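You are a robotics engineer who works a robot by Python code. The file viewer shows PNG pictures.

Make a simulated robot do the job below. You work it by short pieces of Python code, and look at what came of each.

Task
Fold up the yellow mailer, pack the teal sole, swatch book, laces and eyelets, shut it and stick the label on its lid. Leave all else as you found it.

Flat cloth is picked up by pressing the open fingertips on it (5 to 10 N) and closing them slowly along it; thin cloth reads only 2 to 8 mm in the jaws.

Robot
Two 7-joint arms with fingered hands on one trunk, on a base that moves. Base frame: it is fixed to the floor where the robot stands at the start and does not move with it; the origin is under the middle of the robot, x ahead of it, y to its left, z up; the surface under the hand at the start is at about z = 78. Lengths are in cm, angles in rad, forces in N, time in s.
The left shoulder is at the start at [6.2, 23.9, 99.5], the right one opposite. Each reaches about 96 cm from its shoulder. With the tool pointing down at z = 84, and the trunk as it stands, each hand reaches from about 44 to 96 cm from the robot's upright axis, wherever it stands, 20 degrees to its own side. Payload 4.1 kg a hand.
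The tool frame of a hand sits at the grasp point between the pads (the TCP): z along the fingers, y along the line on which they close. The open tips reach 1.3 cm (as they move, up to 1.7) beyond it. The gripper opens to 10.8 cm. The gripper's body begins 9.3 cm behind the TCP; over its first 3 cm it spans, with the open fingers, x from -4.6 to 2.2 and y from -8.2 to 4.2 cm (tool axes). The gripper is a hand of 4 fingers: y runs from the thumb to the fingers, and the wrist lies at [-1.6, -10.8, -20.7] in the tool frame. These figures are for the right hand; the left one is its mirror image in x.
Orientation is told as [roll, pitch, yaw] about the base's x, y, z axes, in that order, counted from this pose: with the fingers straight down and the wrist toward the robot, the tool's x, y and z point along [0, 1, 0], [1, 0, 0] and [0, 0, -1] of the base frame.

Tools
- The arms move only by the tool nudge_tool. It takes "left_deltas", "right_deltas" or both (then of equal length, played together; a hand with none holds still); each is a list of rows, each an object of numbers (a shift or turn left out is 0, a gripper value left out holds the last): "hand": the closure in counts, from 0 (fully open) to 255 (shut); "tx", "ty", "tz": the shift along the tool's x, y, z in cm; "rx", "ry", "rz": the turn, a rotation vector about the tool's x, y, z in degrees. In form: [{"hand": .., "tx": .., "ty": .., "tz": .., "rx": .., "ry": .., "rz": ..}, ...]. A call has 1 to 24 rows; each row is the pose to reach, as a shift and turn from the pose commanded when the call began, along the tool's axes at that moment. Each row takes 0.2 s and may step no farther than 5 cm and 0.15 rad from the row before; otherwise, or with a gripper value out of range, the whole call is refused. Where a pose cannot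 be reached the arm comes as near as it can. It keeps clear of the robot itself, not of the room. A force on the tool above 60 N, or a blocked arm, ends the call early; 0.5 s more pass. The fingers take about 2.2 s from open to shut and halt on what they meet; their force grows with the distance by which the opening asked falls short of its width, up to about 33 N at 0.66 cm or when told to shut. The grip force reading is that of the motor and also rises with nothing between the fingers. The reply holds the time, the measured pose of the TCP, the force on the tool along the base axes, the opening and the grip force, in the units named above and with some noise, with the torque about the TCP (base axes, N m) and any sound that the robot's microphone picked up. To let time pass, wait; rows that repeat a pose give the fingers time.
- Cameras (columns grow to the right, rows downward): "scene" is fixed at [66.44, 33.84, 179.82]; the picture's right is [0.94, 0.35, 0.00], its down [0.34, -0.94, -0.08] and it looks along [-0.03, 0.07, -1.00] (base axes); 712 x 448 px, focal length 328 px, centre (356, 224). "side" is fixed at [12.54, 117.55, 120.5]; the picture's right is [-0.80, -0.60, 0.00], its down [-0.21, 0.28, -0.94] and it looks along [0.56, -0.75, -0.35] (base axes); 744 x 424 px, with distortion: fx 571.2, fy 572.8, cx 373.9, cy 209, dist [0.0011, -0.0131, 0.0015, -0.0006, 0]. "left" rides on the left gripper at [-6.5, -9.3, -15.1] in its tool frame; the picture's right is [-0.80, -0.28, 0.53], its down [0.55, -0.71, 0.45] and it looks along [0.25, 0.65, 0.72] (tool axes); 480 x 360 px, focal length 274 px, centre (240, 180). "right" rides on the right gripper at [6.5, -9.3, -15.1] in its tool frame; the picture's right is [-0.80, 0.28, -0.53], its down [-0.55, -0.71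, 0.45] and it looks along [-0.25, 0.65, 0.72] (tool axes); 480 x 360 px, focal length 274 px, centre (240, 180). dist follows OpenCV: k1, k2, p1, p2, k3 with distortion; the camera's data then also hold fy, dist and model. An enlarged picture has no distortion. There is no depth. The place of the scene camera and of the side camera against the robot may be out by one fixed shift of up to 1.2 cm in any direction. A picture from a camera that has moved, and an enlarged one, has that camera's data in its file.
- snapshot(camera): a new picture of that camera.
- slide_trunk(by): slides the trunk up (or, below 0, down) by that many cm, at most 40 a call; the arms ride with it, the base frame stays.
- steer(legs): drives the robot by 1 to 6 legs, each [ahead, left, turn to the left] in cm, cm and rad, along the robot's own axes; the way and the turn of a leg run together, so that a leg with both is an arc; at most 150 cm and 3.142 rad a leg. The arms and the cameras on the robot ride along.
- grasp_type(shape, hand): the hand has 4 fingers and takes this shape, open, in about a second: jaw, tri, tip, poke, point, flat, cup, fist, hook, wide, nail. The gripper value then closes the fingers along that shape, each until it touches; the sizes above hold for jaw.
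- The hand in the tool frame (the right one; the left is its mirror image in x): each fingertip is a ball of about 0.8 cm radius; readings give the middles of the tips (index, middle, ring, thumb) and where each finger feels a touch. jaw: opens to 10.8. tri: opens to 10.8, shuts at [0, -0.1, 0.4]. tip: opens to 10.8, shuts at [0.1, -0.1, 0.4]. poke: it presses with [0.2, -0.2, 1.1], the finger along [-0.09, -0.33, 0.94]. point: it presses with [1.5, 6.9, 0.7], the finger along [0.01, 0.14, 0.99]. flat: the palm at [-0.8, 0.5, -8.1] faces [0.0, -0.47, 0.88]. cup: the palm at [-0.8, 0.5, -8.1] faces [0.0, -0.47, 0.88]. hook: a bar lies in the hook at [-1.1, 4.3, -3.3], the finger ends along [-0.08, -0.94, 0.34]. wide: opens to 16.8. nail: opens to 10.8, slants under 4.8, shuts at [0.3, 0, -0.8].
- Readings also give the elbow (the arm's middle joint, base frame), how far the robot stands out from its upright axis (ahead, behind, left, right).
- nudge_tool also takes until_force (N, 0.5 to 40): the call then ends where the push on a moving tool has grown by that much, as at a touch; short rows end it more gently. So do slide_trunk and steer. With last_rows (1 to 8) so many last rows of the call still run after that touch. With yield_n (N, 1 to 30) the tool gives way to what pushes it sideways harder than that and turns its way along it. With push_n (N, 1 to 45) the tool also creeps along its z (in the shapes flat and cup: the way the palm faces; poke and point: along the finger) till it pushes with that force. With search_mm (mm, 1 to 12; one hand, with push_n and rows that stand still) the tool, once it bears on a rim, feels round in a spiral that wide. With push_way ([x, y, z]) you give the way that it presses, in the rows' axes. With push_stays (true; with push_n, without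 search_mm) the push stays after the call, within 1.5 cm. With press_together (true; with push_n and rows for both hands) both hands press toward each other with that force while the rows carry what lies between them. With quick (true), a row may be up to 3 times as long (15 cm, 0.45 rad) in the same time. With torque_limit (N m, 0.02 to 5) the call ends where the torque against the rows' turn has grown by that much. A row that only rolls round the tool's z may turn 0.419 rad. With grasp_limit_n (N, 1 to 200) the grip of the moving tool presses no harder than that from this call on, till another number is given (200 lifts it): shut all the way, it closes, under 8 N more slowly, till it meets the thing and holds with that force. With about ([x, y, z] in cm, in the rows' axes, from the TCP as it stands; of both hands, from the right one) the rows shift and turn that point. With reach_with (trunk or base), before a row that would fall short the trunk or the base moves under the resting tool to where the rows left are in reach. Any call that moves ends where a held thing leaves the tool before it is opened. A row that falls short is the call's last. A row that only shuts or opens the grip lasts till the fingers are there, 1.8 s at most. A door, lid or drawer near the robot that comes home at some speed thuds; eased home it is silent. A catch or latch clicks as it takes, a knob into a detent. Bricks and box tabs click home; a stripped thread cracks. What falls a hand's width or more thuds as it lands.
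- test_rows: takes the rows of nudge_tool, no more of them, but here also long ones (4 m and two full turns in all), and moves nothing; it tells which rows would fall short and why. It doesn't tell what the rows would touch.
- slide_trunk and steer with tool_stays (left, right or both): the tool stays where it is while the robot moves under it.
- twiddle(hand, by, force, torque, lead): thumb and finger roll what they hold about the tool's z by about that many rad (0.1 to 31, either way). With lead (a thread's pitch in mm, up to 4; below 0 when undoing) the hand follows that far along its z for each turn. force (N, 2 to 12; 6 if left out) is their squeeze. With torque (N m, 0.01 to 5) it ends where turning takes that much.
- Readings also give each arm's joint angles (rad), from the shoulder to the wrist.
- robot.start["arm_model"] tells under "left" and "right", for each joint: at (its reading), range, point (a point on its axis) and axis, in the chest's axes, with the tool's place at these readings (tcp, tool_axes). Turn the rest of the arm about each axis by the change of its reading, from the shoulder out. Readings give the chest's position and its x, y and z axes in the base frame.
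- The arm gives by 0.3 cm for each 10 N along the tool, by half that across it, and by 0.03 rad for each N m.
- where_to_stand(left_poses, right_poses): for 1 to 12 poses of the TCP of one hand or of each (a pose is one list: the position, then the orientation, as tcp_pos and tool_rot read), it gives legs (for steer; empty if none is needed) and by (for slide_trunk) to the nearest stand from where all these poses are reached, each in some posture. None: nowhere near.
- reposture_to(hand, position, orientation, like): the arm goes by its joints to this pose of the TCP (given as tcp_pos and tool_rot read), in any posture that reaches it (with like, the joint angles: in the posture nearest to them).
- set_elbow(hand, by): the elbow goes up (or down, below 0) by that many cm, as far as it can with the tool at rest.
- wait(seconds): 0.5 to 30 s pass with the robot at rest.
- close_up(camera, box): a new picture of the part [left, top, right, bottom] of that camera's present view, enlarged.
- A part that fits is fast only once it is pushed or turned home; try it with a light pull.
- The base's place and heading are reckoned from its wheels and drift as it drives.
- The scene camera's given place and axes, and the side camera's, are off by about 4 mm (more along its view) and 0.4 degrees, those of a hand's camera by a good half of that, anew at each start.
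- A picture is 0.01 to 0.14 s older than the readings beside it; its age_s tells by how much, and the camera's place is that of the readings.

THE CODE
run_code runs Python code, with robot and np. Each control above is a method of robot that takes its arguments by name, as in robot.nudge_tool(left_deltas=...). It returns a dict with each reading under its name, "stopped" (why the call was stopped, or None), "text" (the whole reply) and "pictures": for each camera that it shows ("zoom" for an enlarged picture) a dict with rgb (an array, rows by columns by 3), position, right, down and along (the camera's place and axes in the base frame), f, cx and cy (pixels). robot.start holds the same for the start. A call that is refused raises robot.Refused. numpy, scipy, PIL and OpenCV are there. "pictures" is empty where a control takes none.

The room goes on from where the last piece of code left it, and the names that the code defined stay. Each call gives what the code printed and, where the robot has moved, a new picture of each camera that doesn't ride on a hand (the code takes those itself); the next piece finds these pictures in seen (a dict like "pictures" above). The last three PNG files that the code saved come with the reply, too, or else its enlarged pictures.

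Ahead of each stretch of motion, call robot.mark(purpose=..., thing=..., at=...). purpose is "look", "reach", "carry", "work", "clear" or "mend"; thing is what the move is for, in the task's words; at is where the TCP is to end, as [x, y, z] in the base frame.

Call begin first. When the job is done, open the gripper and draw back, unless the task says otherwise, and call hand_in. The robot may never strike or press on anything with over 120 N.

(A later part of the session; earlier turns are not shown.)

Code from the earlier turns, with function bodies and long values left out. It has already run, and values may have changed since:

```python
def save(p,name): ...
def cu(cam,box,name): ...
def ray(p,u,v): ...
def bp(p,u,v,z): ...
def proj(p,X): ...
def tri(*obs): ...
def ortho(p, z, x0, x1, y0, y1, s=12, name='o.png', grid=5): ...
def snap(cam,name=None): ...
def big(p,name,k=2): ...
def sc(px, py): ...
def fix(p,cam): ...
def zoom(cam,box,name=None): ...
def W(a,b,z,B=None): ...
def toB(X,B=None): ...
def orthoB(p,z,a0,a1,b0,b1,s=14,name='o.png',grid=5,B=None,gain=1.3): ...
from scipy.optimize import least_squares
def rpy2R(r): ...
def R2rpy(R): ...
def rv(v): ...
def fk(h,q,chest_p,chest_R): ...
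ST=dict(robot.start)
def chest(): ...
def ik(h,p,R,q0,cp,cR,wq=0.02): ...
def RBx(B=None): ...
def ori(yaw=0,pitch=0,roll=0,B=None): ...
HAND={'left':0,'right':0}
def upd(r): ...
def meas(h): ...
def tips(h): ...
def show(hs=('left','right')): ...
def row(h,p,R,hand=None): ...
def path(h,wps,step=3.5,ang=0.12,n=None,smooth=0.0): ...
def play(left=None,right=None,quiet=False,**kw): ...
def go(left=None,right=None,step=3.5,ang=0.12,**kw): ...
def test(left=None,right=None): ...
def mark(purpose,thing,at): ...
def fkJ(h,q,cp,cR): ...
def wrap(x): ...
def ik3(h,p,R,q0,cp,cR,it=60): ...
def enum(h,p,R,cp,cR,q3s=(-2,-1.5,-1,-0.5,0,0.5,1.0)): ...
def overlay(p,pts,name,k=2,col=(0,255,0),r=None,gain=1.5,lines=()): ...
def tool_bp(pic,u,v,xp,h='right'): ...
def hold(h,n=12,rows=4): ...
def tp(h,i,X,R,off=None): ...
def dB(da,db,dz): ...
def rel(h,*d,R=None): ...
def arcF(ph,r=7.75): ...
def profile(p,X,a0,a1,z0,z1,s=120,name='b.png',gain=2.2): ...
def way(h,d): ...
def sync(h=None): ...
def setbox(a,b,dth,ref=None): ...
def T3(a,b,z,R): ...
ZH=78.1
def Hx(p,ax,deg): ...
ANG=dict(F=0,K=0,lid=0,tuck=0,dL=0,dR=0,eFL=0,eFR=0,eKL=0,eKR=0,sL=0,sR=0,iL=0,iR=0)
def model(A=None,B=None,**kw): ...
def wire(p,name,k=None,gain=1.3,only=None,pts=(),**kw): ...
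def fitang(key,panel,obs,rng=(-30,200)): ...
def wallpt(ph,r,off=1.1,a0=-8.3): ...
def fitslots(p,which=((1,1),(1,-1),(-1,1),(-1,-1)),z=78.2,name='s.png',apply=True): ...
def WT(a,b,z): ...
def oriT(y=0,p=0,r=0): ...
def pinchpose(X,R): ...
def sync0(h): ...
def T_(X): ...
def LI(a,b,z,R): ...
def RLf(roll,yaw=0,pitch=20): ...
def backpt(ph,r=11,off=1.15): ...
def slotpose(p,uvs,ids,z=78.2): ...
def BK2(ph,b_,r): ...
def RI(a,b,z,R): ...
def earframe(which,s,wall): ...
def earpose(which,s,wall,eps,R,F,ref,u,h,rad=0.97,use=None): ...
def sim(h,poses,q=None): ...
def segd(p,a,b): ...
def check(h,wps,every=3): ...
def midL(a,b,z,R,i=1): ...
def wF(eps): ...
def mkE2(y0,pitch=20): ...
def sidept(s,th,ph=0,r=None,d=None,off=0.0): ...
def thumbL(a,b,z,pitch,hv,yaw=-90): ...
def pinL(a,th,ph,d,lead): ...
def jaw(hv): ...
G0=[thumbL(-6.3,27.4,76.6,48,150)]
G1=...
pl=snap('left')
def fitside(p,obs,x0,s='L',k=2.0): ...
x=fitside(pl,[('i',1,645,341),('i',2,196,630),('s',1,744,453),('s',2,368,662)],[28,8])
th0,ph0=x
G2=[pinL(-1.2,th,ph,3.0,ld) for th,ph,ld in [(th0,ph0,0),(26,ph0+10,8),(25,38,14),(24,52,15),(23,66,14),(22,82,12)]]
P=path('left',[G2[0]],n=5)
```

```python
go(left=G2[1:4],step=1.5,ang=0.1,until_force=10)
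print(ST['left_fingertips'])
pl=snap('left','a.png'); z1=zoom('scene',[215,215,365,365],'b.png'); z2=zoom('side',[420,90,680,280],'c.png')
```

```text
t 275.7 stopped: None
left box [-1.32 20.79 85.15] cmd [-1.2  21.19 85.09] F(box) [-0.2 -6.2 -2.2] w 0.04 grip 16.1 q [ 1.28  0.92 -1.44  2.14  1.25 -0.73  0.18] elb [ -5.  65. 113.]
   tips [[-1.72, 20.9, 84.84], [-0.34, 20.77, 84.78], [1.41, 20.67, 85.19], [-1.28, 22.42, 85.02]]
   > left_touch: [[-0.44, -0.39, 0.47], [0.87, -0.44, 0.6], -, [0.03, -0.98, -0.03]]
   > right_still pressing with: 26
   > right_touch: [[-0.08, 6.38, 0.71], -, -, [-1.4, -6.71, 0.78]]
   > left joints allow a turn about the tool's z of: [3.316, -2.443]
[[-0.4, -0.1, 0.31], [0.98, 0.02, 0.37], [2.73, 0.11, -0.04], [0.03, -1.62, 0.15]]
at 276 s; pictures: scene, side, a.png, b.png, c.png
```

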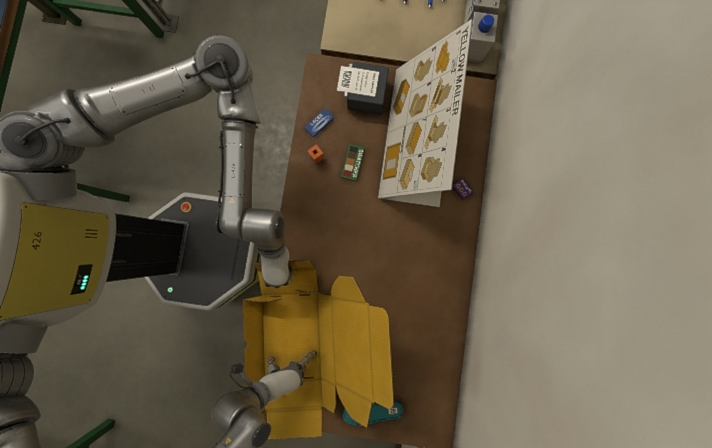

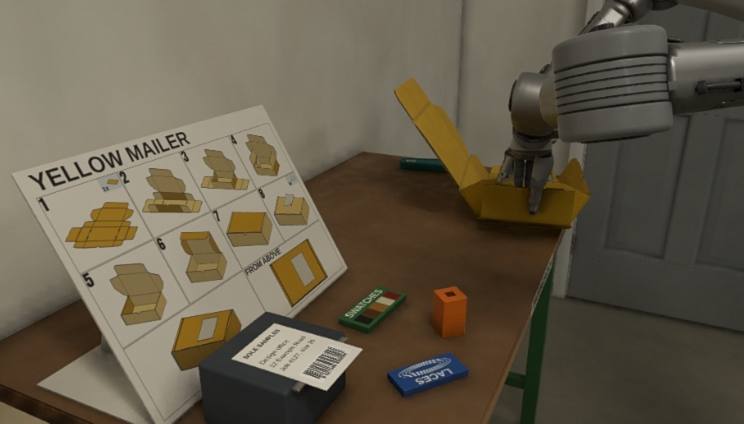

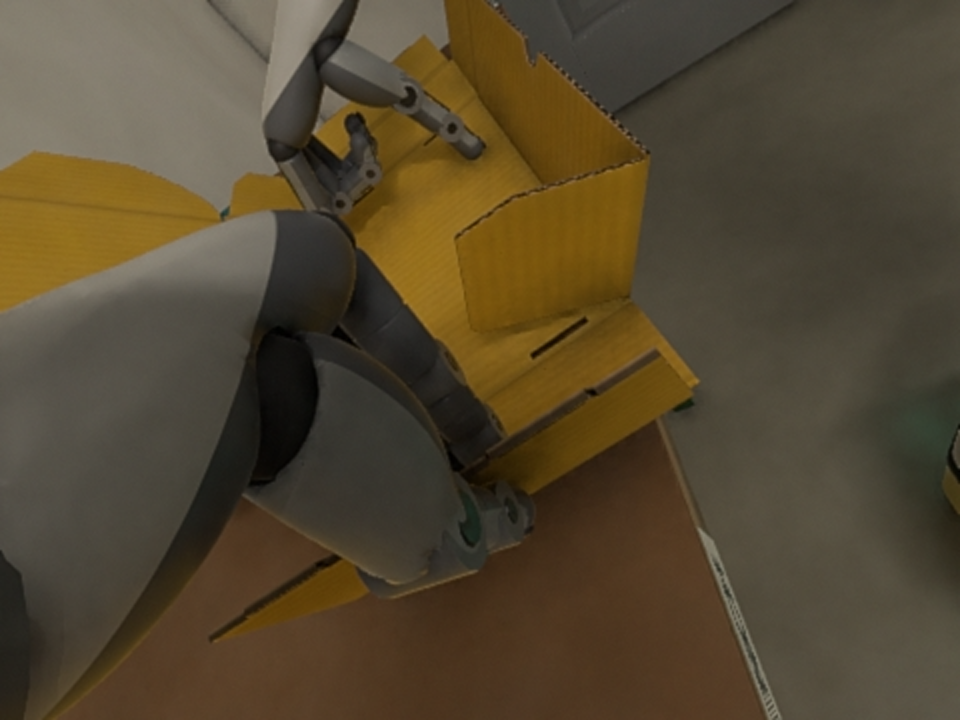

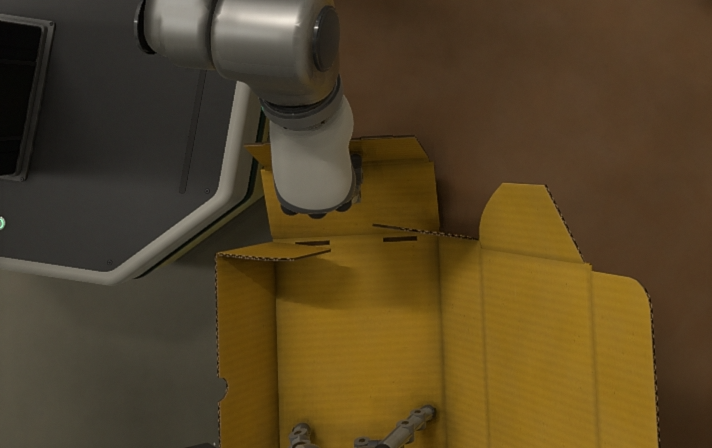

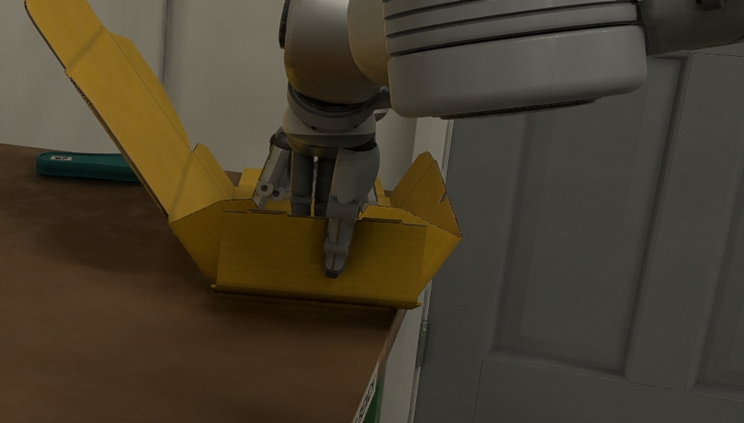

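```python
x=fitside(pl,[('i',1,657,351),('i',2,211,639),('s',1,698,381)],[24,55])
wire(pl,'a.png',sL=x[0],iL=x[1],only=['sL','iL','eFL'])
p,R=meas('left'); PN=np.array([0.1,-0.78,0.3]); X=toB(p+R@PN); print(X)
for d in (2.5,3,3.5): print(d,np.round(sidept(1,x[0],x[1],d=d),2))
```

```text
[22.9 50. ] [-1.6  2.4 -5.1 -0.   0.4  5.3]
[-1.21395458 21.57703389 84.85801546]
2.5 [21.29 84.06]
3 [21.44 84.54]
3.5 [21.58 85.02]
at 276 s; pictures: a.png
```

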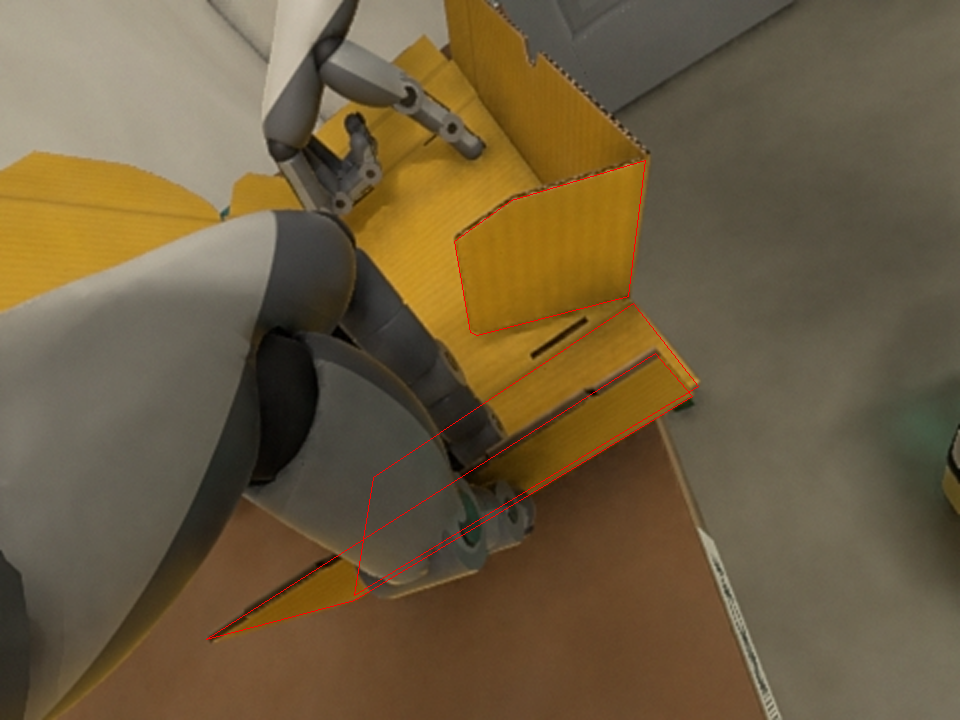

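```python
def pinL(a,th,ph,d,lead,hv=255): 
    R=ori(-90,90-(th+ph)-lead); return (W(a,*sidept(1,th,ph,d=d))-R@PN,R,hv)
G3=[pinL(-1.2,th,ph,3.35,ld) for th,ph,ld in [(22,60,17),(20,74,16),(17,88,15)]]
test(left=G3)
go(left=G3,step=1.5,ang=0.1,until_force=10)
pl=snap('left'); wire(pl,'a.png',sL=17,iL=88,only=['sL','iL','eFL']); z2=zoom('side',[420,90,680,280],'c.png')
```

```text
every row is in reach
left fingertips at the last pose, as now bent (base frame): [[48.0, 20.5, 84.0], [49.3, 21.1, 83.8], [51.0, 21.5, 84.1], [47.9, 21.9, 84.8]]
t 277.4 stopped: None
left box [-1.26 18.98 84.3 ] cmd [-1.3  19.   84.11] F(box) [0.  2.2 0.5] w 0.0 grip 16.3 q [ 1.52  0.6  -1.56  1.91  1.48 -1.16  0.24] elb [ -2.  51. 117.]
   tips [[-1.63, 19.29, 84.25], [-0.4, 19.26, 84.23], [1.47, 18.87, 84.28], [-1.25, 20.6, 84.89]]
   > left_touch: [[-0.33, -0.71, 0.37], [0.74, -0.61, 0.42], -, [-0.04, -1.1, 0.18]]
   > right_still pressing with: 26
   > right_touch: [[-0.08, 6.3, 0.78], -, -, [-1.48, -6.75, 0.68]]
   > left joints allow a turn about the tool's z of: [2.618, -2.269]
at 277 s; pictures: scene, side, a.png, c.png
```

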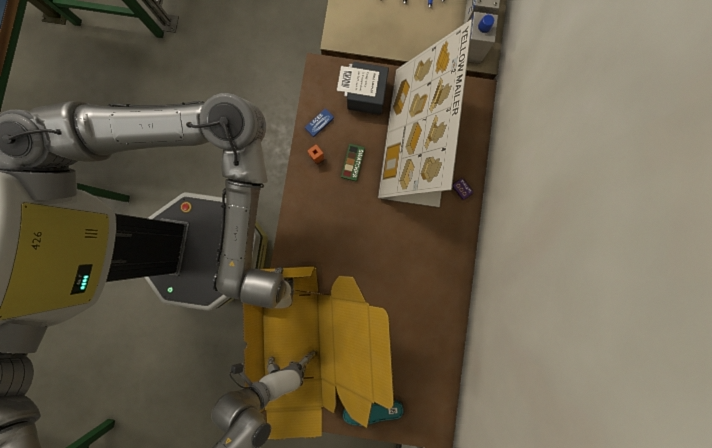

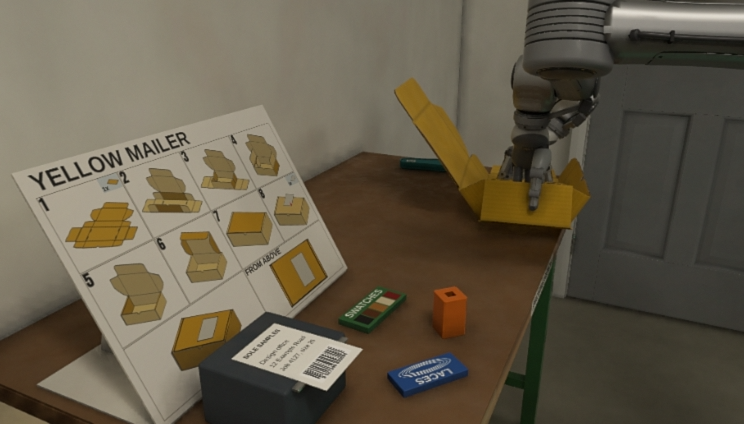

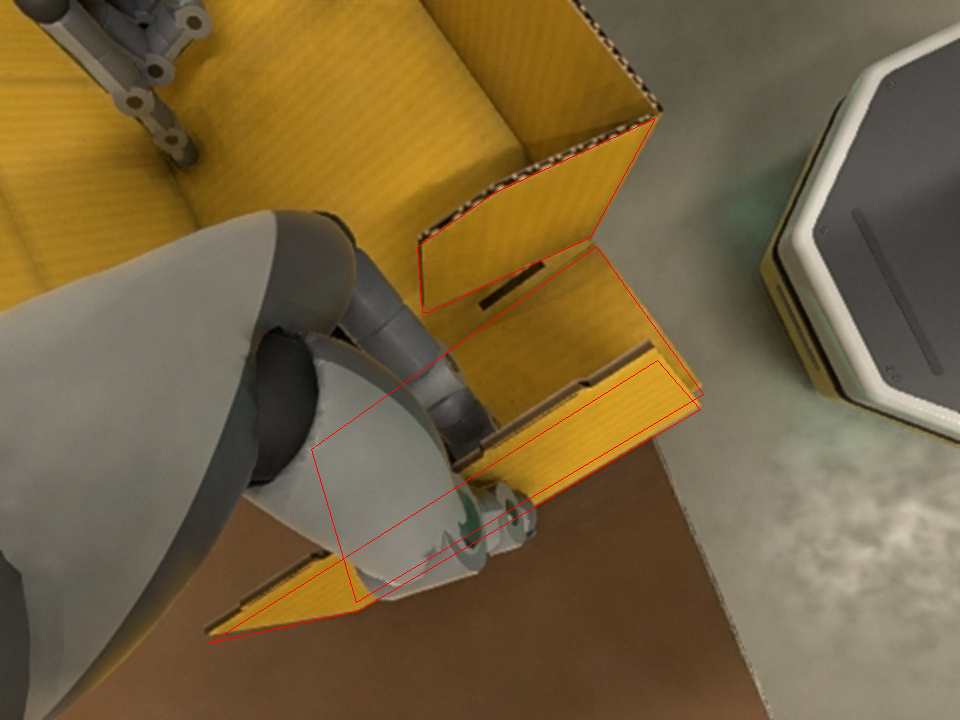

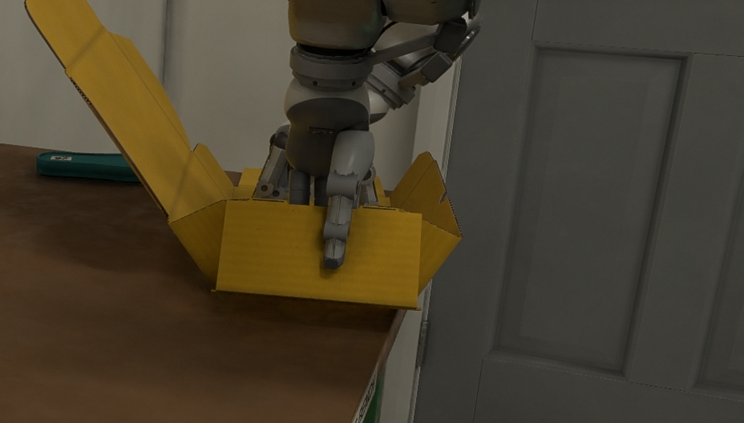

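```python
def earpt(which,s,wall,eps,u,h):
    o,eh,n,eb=earframe(which,s,wall); e=np.radians(eps); return o+u*(np.cos(e)*eb+np.sin(e)*n)+h*eh
PJ=np.array([0.05,0.0,0.35])
def atL(X,R,hv,off=PJ): return (W(*X)-R@off,R,hv)
XK=earpt('K',1,54,76,6.2,4.9); RK=ori(-100,6,4)
REL=[atL((-1.0,21.0,85.2),ori(-90,-5),205),atL((-0.5,22.6,88),ori(-90,8),190),atL((1,22.2,91),ori(-93,8),180),atL((XK[0]-0.5,15.5,90.8),RK,175),atL(XK+[0,0.3,3.2],RK,175),atL(XK,RK,180)]
UP=[atL(earpt('K',1,K,e,6.2,4.9),ori(-100,p,r),255) for K,e,p,r in [(63,77,5,10),(72,78,3,16),(81,79,2,21),(90,80,0,25)]]
print(np.round(XK,2)); test(left=REL+UP)
sync0('left'); mark('reach','yellow mailer: back left ear',REL[-1][0])
go(left=REL,step=2.0,ang=0.12)
pl=snap('left'); wire(pl,'a.png',sL=17,iL=45,only=['sL','iL','eFL','eKL']); z1=zoom('scene',[215,215,365,365],'b.png'); z2=zoom('side',[420,90,680,280],'c.png')
```

```text
[ 6.46 13.95 85.6 ]
every row is in reach
left fingertips at the last pose, as now bent (base frame): [[53.4, 17.0, 83.0], [54.6, 17.2, 83.5], [56.2, 17.3, 84.5], [53.5, 18.5, 83.1]]
t 280.9 stopped: None
left box [ 6.55 13.74 85.84] cmd [ 6.4  14.   85.94] F(box) [0.4 0.2 0.7] w 3.26 grip 0.0 q [ 1.32  0.74 -1.37  1.78  1.63 -0.68 -0.37] elb [ -3.  58. 112.]
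   tips [[5.32, 11.47, 85.7], [7.07, 11.18, 85.68], [8.75, 10.85, 86.3], [7.2, 16.07, 85.32]]
   > right_still pressing with: 26
   > right_touch: [[-0.06, 6.42, 0.79], -, -, [-1.47, -6.81, 0.69]]
   > left joints allow a turn about the tool's z of: [2.793, -2.967]
at 281 s; pictures: scene, side, a.png, b.png, c.png
```

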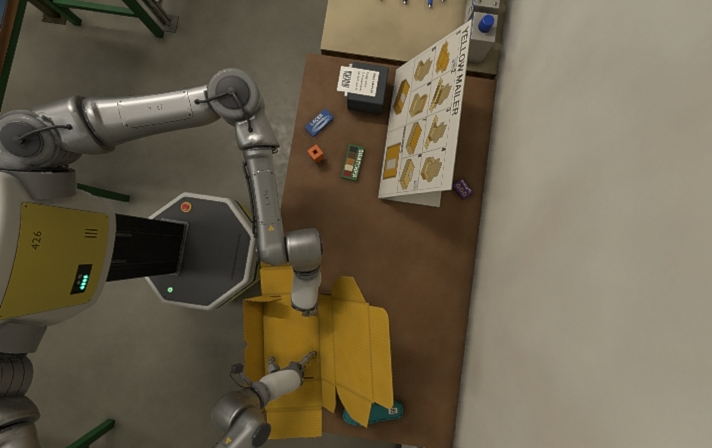

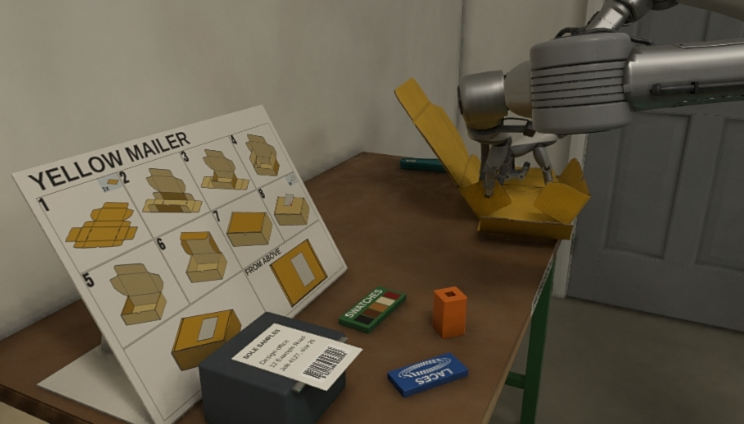

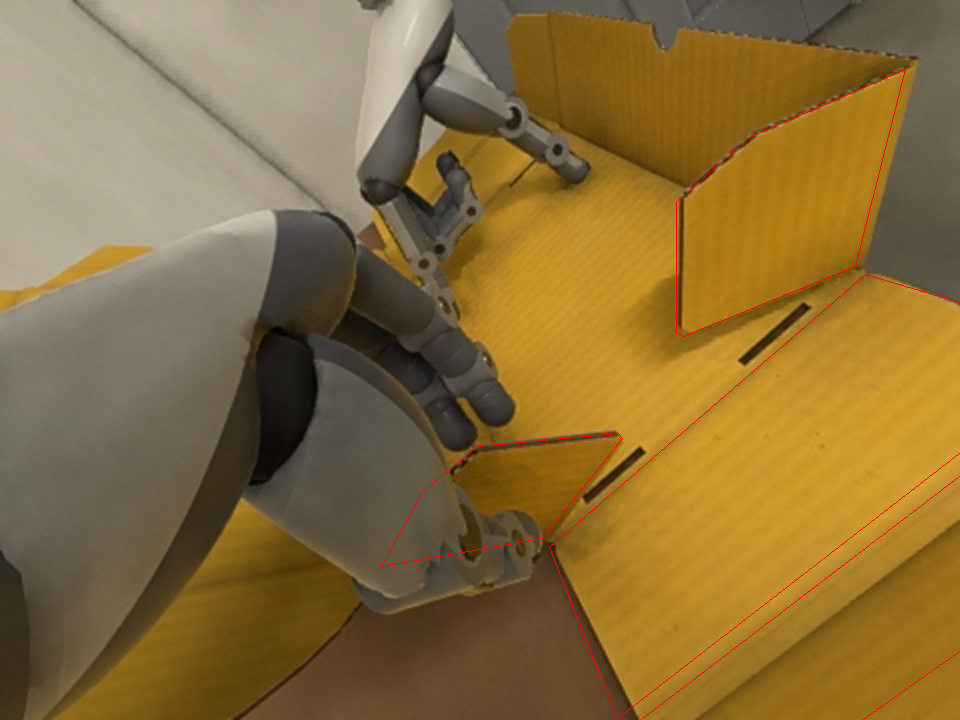

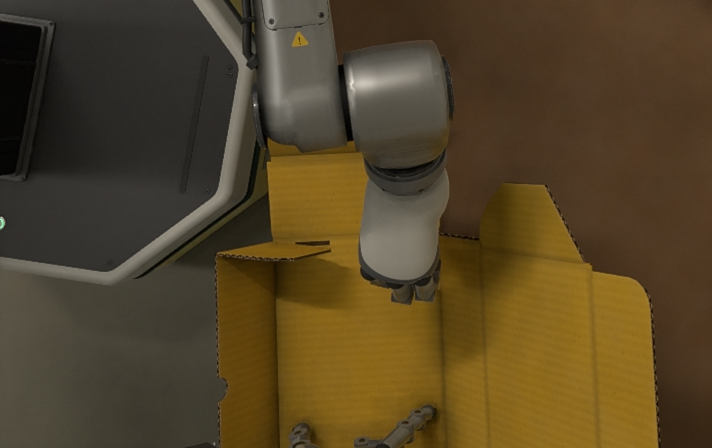

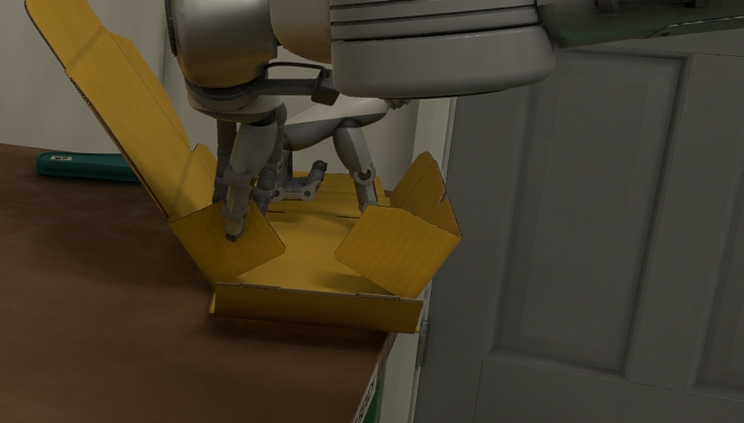

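```python
mark('work','yellow mailer: back wall upright',UP[-1][0])
r=robot.nudge_tool(left_deltas=[{'hand':255}],grasp_limit_n=10); upd(r); HAND['left']=255
print(r['left_gripper_width'],r['left_finger_force'],r['left_fingertips'])
go(left=UP,step=1.0,ang=0.08,until_force=8)
r=robot.wait(seconds=12); upd(r); print(r['left_mean force'])
pl=snap('left'); wire(pl,'a.png',K=90,eKL=80,sL=8,iL=40,only=['sL','iL','eFL','eKL','K']);  z2=zoom('side',[420,60,700,260]); wire(z2,'b.png',K=90,eKL=80,sL=8,iL=40,only=['sL','iL','eFL','eKL','K','lid'])
```

```text
0.02 10.4 [[-0.87, 0.28, 0.46], [0.93, 0.49, 0.46], [2.71, 0.41, 0.09], [0.08, -1.06, 0.38]]
t 285.3 stopped: None
left box [ 2.3  13.42 83.26] cmd [ 2.15 13.56 83.3 ] F(box) [ 1.5 -0.8  1. ] w 0.02 grip 9.9 q [ 1.19  0.72 -1.46  2.06  0.68 -0.78  0.17] elb [ -4.  59. 107.]
   tips [[1.72, 13.18, 82.7], [3.3, 12.79, 83.33], [4.79, 12.58, 84.4], [2.58, 14.42, 82.95]]
   > left_touch: [[-0.82, -0.22, 0.47], [1.01, -0.25, 0.46], [2.76, -0.24, 0.14], [-0.07, -0.55, 0.36]]
   > right_still pressing with: 26
   > right_touch: [[-0.12, 6.28, 0.67], -, -, [-1.41, -6.73, 0.73]]
   > left joints allow a turn about the tool's z of: [4.189, -2.443]
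[1.13, 0.06, 0.36]
at 297 s; pictures: scene, side, a.png, b.png
```

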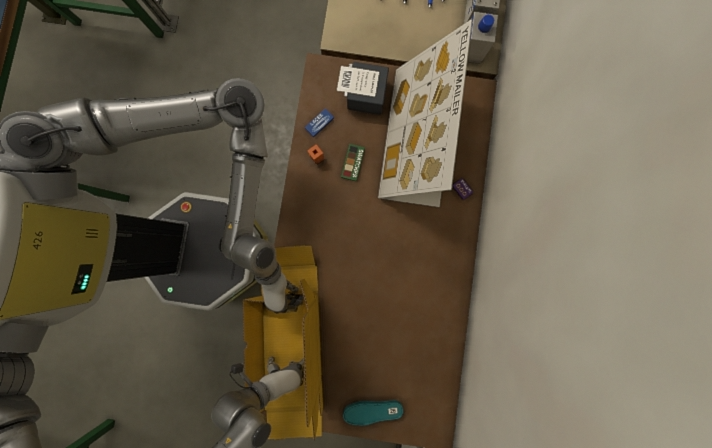

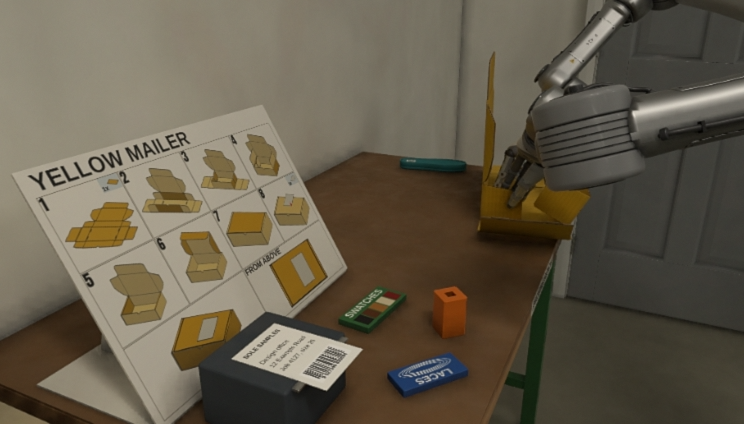

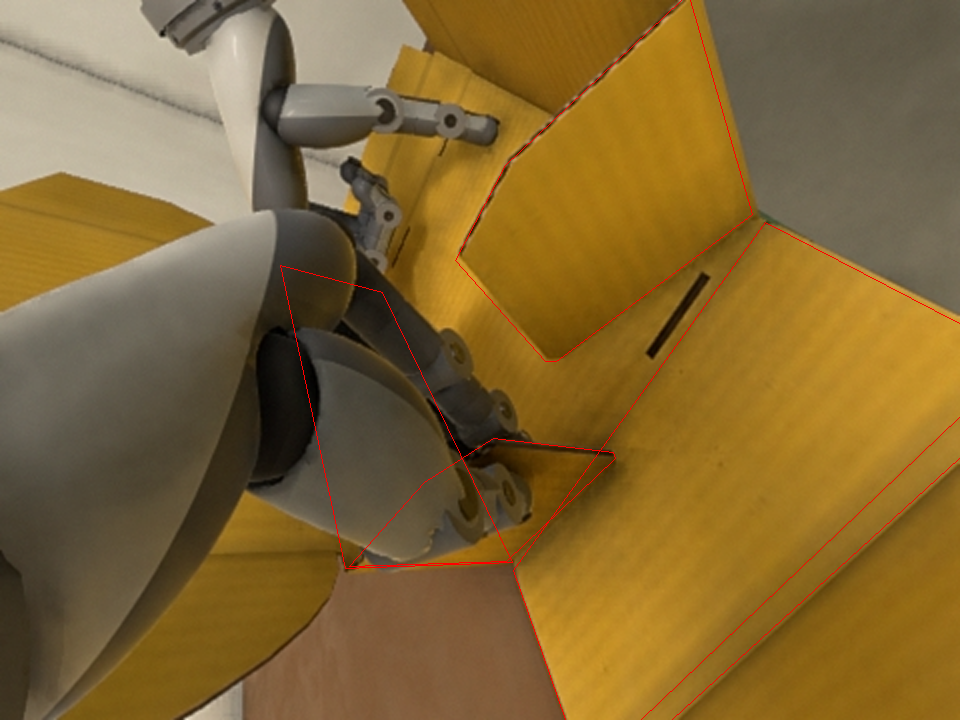

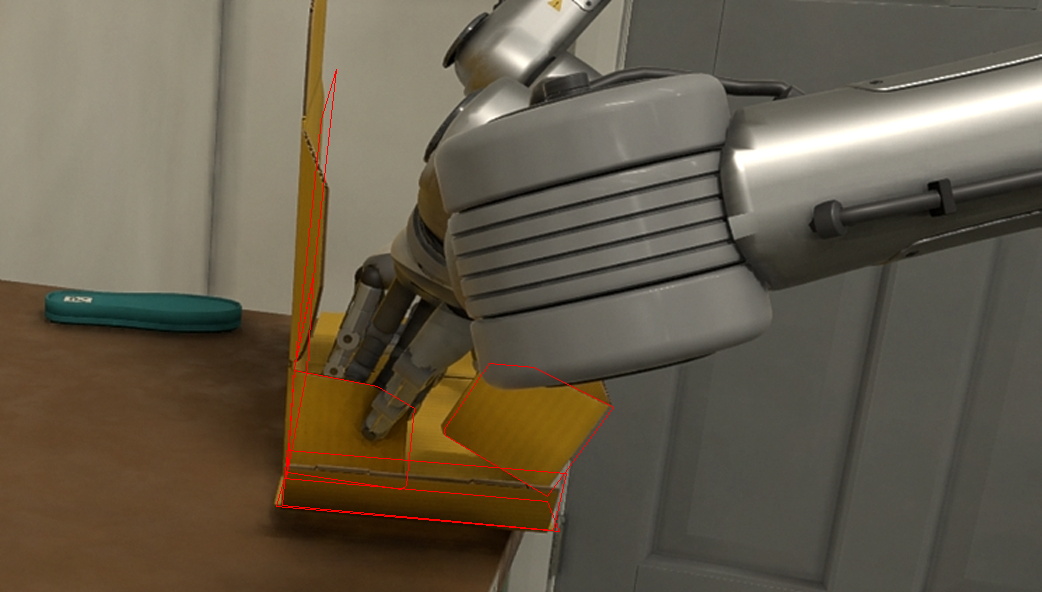

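```python
go(left=[UP[2]],step=0.5,ang=0.04,quiet=True)
r=robot.wait(seconds=2); upd(r); print(np.round(RBx().T@np.array(r['left_mean force']),2)); show(['left'])
```

```text
[ 1.26 -0.52  0.07]
t 300.4 stopped: None
left box [ 3.06 13.54 83.99] cmd [ 3.04 13.67 84.2 ] F(box) [ 1.1 -0.3  0.6] w 0.02 grip 10.1 q [ 1.23  0.75 -1.46  2.03  0.83 -0.7   0.12] elb [ -4.  60. 108.]
   tips [[2.28, 13.29, 83.17], [3.92, 12.96, 83.92], [5.45, 12.67, 84.98], [3.26, 14.58, 83.6]]
   > left_mean force: [1.36, 0.01, 0.07]
   > left_touch: [[-0.93, -0.18, 0.44], [0.87, -0.14, 0.43], [2.75, -0.16, 0.02], [-0.04, -0.5, 0.38]]
   > right_mean force: [-0.64, -0.68, 26.69]
   > right_still pressing with: 26
   > right_touch: [[-0.11, 6.4, 0.74], -, -, [-1.41, -6.76, 0.69]]
at 300 s; pictures: scene, side
```

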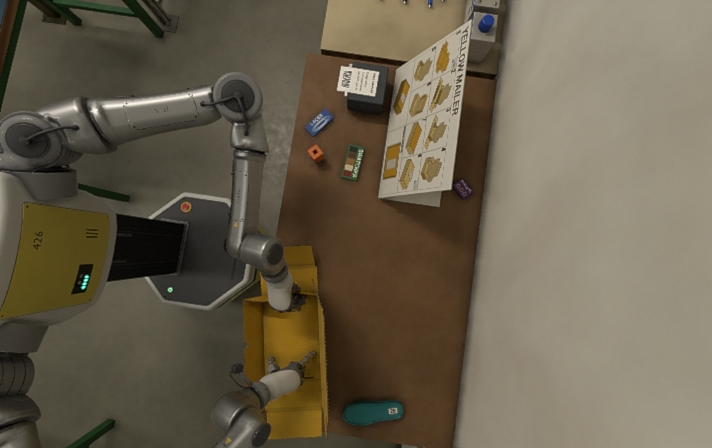

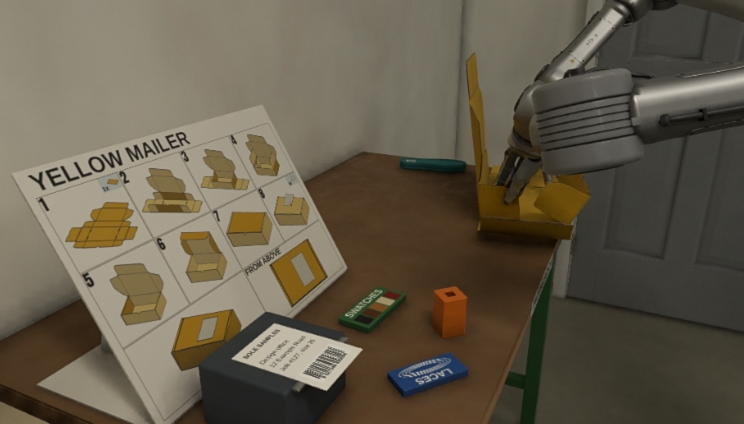

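```python
def wallM(K,n=1):
    r=robot.wait(seconds=2); upd(r); F=RBx().T@np.array(r['left_mean force']); T=RBx().T@np.array(r['left_torque']); X=(toB(meas('left')[0])-np.array([8.45,12.45,ZH]))/100
    print('F',np.round(F,2),'T',np.round(T,2),'M about hinge',round(np.cross(X,F)[1],3),'+',round(T[1],3))
print(ST['left_torque'])
go(left=[UP[1]],step=0.5,ang=0.04,quiet=True); wallM(72)
pl=snap('left'); wire(pl,'a.png',K=72,eKL=78,sL=8,iL=40,only=['sL','iL','eFL','eKL','K'])
```

```text
[0.0, 0.02, -0.03]
F [-0.11 -0.1  -0.11] T [-0.02  0.06 -0.04] M about hinge -0.012 + 0.062
at 303 s; pictures: scene, side, a.png
```

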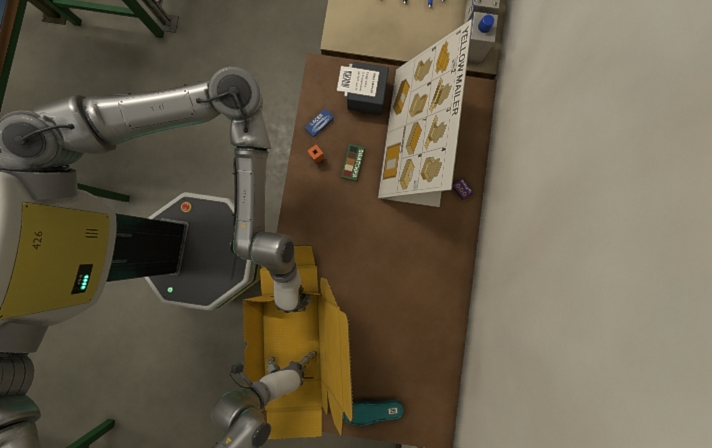

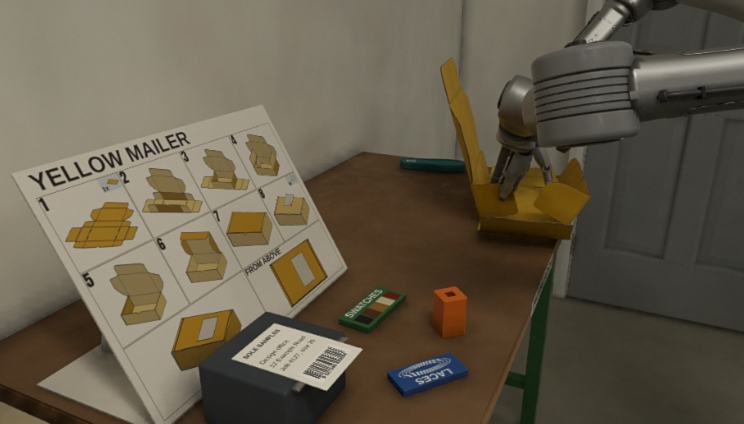

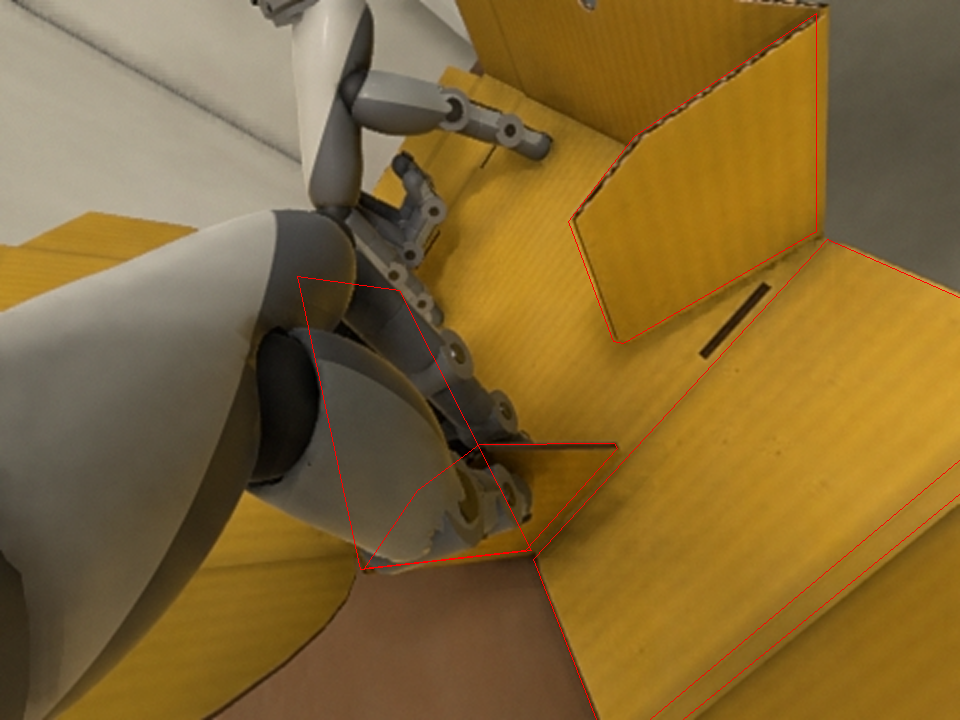

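```python
XF=earpt('F',1,63,93,6.2,4.7); print(np.round(XF,2))
mark('reach','yellow mailer: front left ear',W(*XF))
r=robot.nudge_tool(left_deltas=[{'hand':165}]); upd(r); HAND['left']=165
go(left=[atL((0.5,13.1,85.0),ori(-94,2,8),165),atL(XF+[-0.3,0,0],ori(-88,0,2),175)],step=2,quiet=True)
pl=snap('left'); wire(pl,'a.png',K=72,eKL=78,sL=8,iL=40,only=['sL','iL','eFL','eKL','K','F'])
z2=zoom('side',[420,60,700,260]); wire(z2,'b.png',K=72,eKL=80,sL=8,iL=40,only=['sL','iL','eFL','eKL','K','lid']); show(['left'])
```

```text
[-5.07 12.13 85.1 ]
t 306.6 stopped: None
left box [-5.55 11.99 85.33] cmd [-5.43 12.12 85.45] F(box) [-0.8 -0.1  0.5] w 3.52 grip 0.0 q [ 1.27  0.69 -1.43  2.13  0.99 -0.86  0.49] elb [ -3.  57. 109.]
   tips [[-6.39, 9.51, 84.84], [-4.59, 9.5, 84.95], [-2.7, 9.58, 85.46], [-5.48, 14.5, 85.04]]
   > right_still pressing with: 26
   > right_touch: [[-0.14, 6.33, 0.76], -, -, [-1.39, -6.77, 0.71]]
   > left joints allow a turn about the tool's z of: [3.491, -2.269]
at 307 s; pictures: scene, side, a.png, b.png
```

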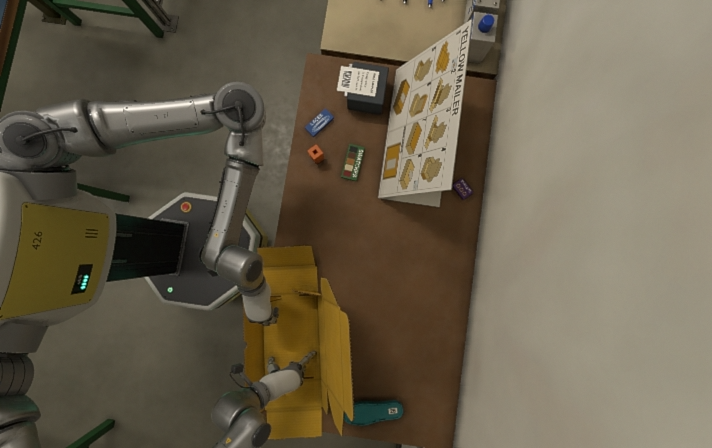

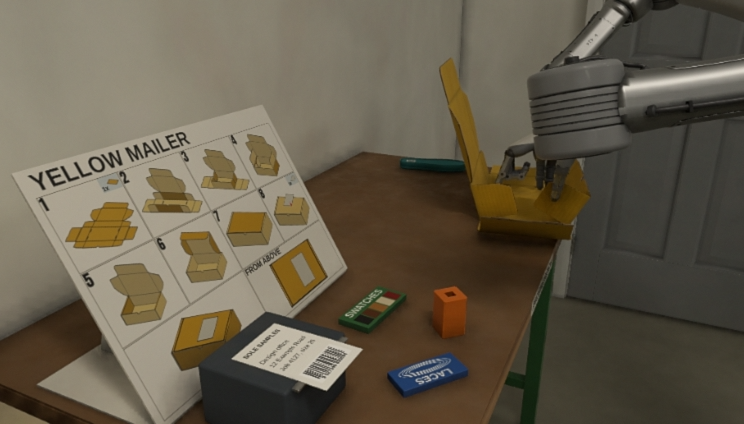

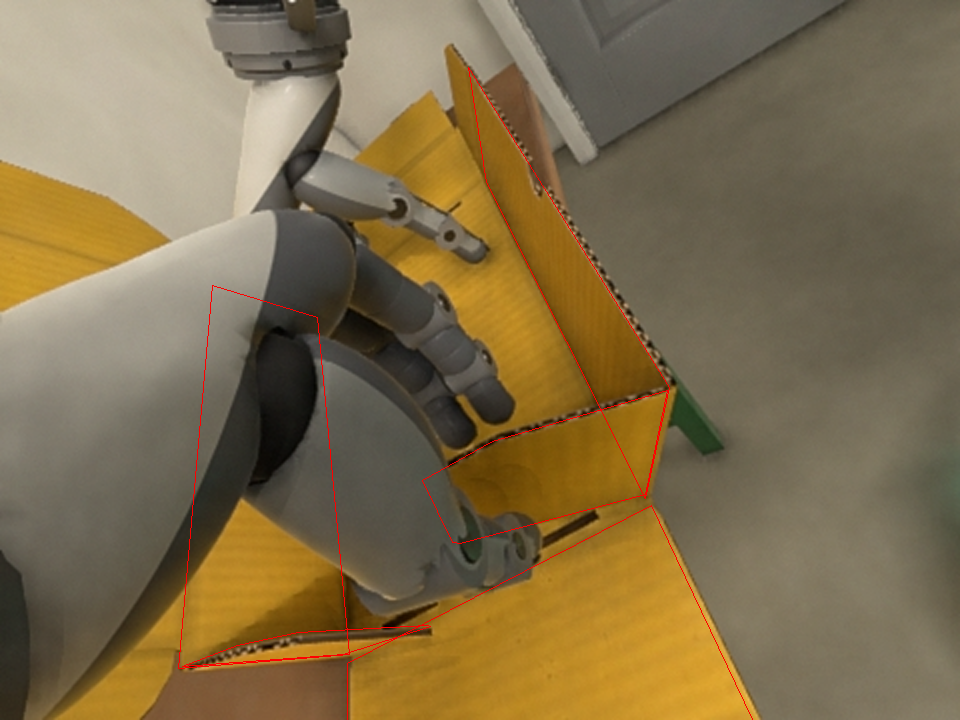

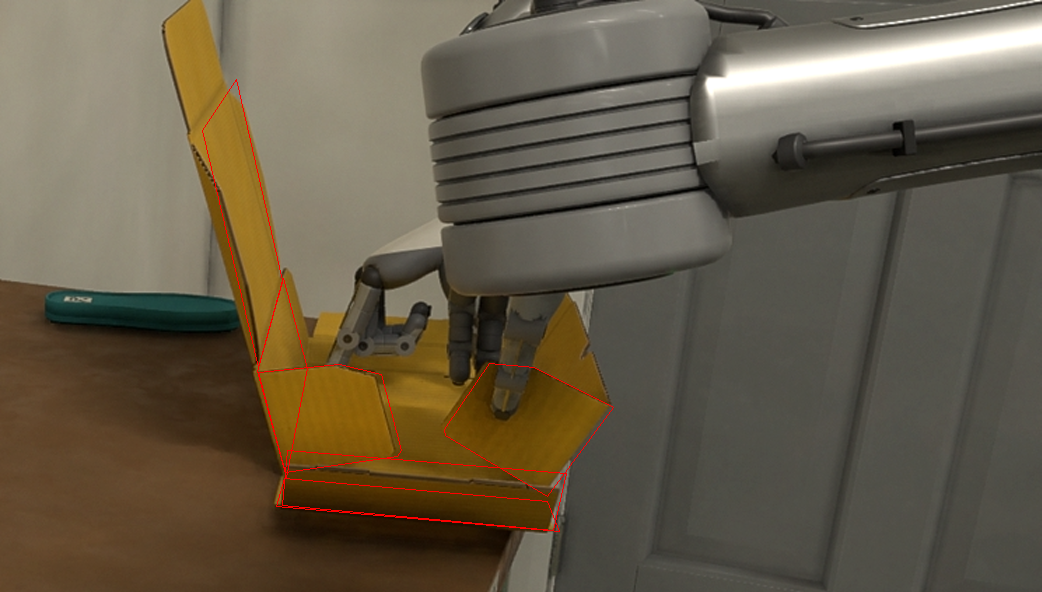

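```python
ANG.update(K=72,eKL=77,sL=8,iL=40,lid=0)
UF=[atL(earpt('F',1,K,93,5.9,4.9),ori(-88,0,r),255) for K,r in [(72,-3),(80,-9),(85,-12),(90.5,-16)]]
mark('work','yellow mailer: front wall upright',UF[-1][0])
r=robot.nudge_tool(left_deltas=[{'hand':255}],grasp_limit_n=10); upd(r); HAND['left']=255
go(left=UF,step=1.0,ang=0.08,until_force=8,quiet=True)
r=robot.wait(seconds=10); upd(r); print(np.round(RBx().T@np.array(r['left_mean force']),2))
pl=snap('left'); wire(pl,'a.png',F=90,only=['sL','iL','eFL','eKL','K','F'])
go(left=[UF[1]],step=0.5,ang=0.04,quiet=True)
r=robot.wait(seconds=1.5); upd(r); print(np.round(RBx().T@np.array(r['left_mean force']),2),np.round(RBx().T@np.array(r['left_torque']),2)); show(['left'])
```

```text
[-1.28  0.61  0.61]
[-1.    0.7  -0.11] [ 0.01 -0.   -0.04]
t 323.4 stopped: None
left box [-3.51 12.05 84.24] cmd [-3.49 12.14 84.3 ] F(box) [-2.   0.9 -0.5] w 0.16 grip 6.8 q [ 1.32  0.69 -1.44  1.97  1.37 -0.73  0.26] elb [ -3.  57. 111.]
   tips [[-4.38, 11.68, 84.06], [-2.63, 11.57, 83.71], [-0.69, 11.95, 83.78], [-3.73, 13.14, 83.92]]
   > left_mean force: [-1.19, 0.25, -0.11]
   > left_touch: [[-0.74, -0.21, 0.32], [0.97, -0.01, 0.36], [2.13, 0.11, 0.32], [-0.11, -0.49, 0.26]]
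   > right_mean force: [-0.13, -0.2, 26.32]
   > right_still pressing with: 26
   > right_touch: [[-0.09, 6.36, 0.68], -, -, [-1.32, -6.76, 0.73]]
at 323 s; pictures: scene, side, a.png
```

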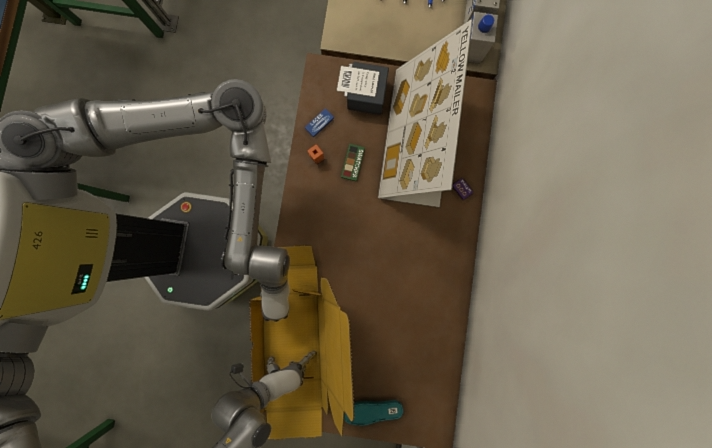

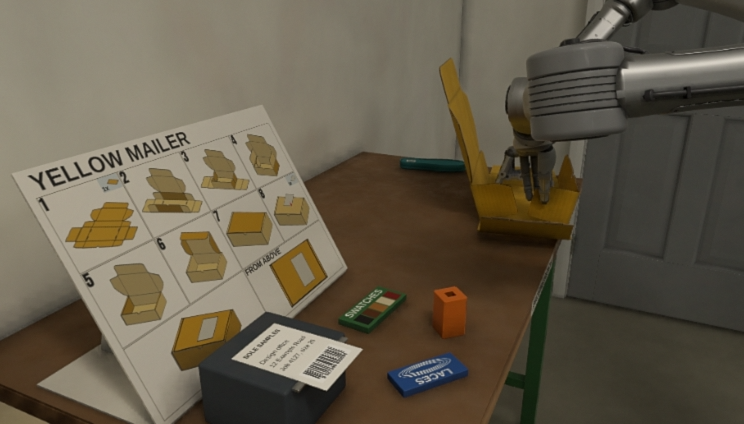

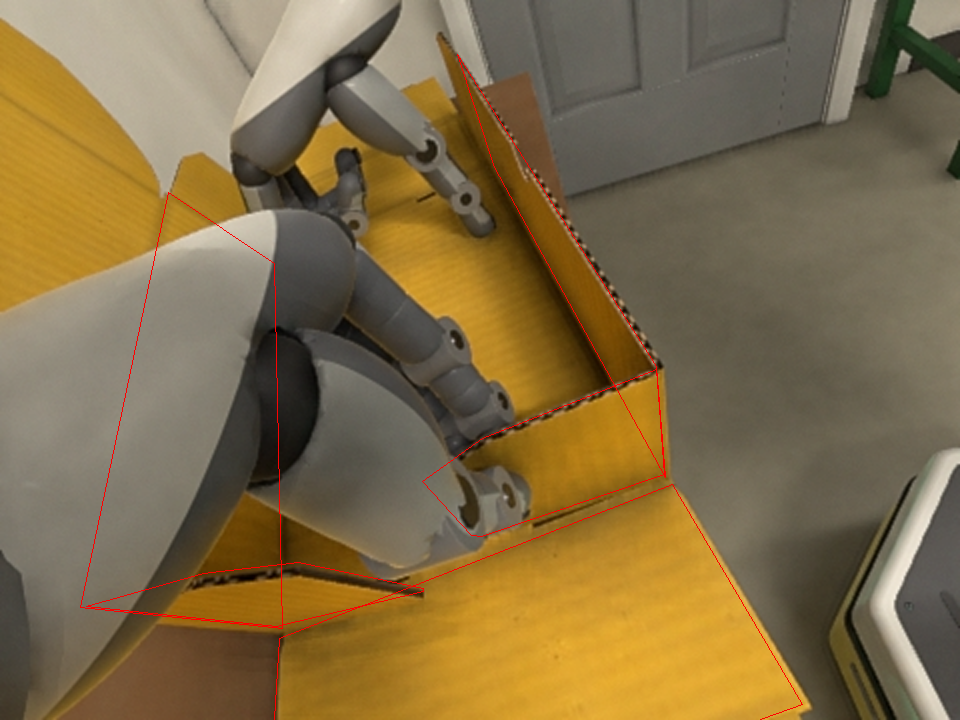

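```python
def twoL(a,T,Fg,yaw=-90,s=1):
    """thumb centre T=(b,z), finger centre Fg=(b,z) -> pose; b counted outward"""
    d=np.array(Fg)-np.array(T); w=np.linalg.norm(d); p=np.degrees(np.arctan2(d[1],-d[0])); hv=float(np.clip(255*(1-(w-1.7)/10.8),0,255))
    return thumbL(a,T[0],T[1],p,hv,yaw)
go(left=[atL(earpt('F',1,75,93,5.9,4.9),ori(-88,0,-5),255)],step=0.5,ang=0.04,quiet=True)
PRE=[atL((-3.6,12.3,86.5),ori(-89,3,-3),190),atL((-2.5,15,89.8),ori(-90,12),150),thumbL(-1,25,88.5,28,80),thumbL(-1,29,85,38,30),thumbL(-1,27.8,81.8,42,10)]
mark('reach','yellow mailer: left side flap',PRE[-1][0])
r=robot.nudge_tool(left_deltas=[{'hand':200}],grasp_limit_n=200); upd(r); HAND['left']=200
go(left=PRE[:3],step=2.5)
pl=snap('left'); wire(pl,'a.png',F=73,only=['sL','iL','eFL','eKL','K','F'])
z2=zoom('side',[420,60,700,260]); wire(z2,'b.png',F=73,only=['sL','iL','eFL','eKL','K','lid'])
z1=zoom('scene',[215,235,365,330]); wire(z1,'c.png',F=73,only=['sL','iL','eFL','eKL','K','F'])
```

```text
t 327.6 stopped: None
left box [-1.52 21.02 90.64] cmd [-1.48 21.09 90.95] F(box) [-0.2  1.1  0.4] w 7.12 grip 0.0 q [ 1.14  1.11 -1.39  2.23  1.32 -0.21 -0.01] elb [-10.  72. 113.]
   tips [[-2.47, 16.95, 92.23], [-0.65, 17.0, 92.25], [1.23, 17.15, 92.66], [-1.01, 24.66, 88.33]]
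   > right_still pressing with: 26
   > right_touch: [[-0.09, 6.31, 0.65], -, -, [-1.37, -6.89, 0.72]]
   > left joints allow a turn about the tool's z of: [0.0, 0.0]
at 328 s; pictures: scene, side, a.png, b.png, c.png
```

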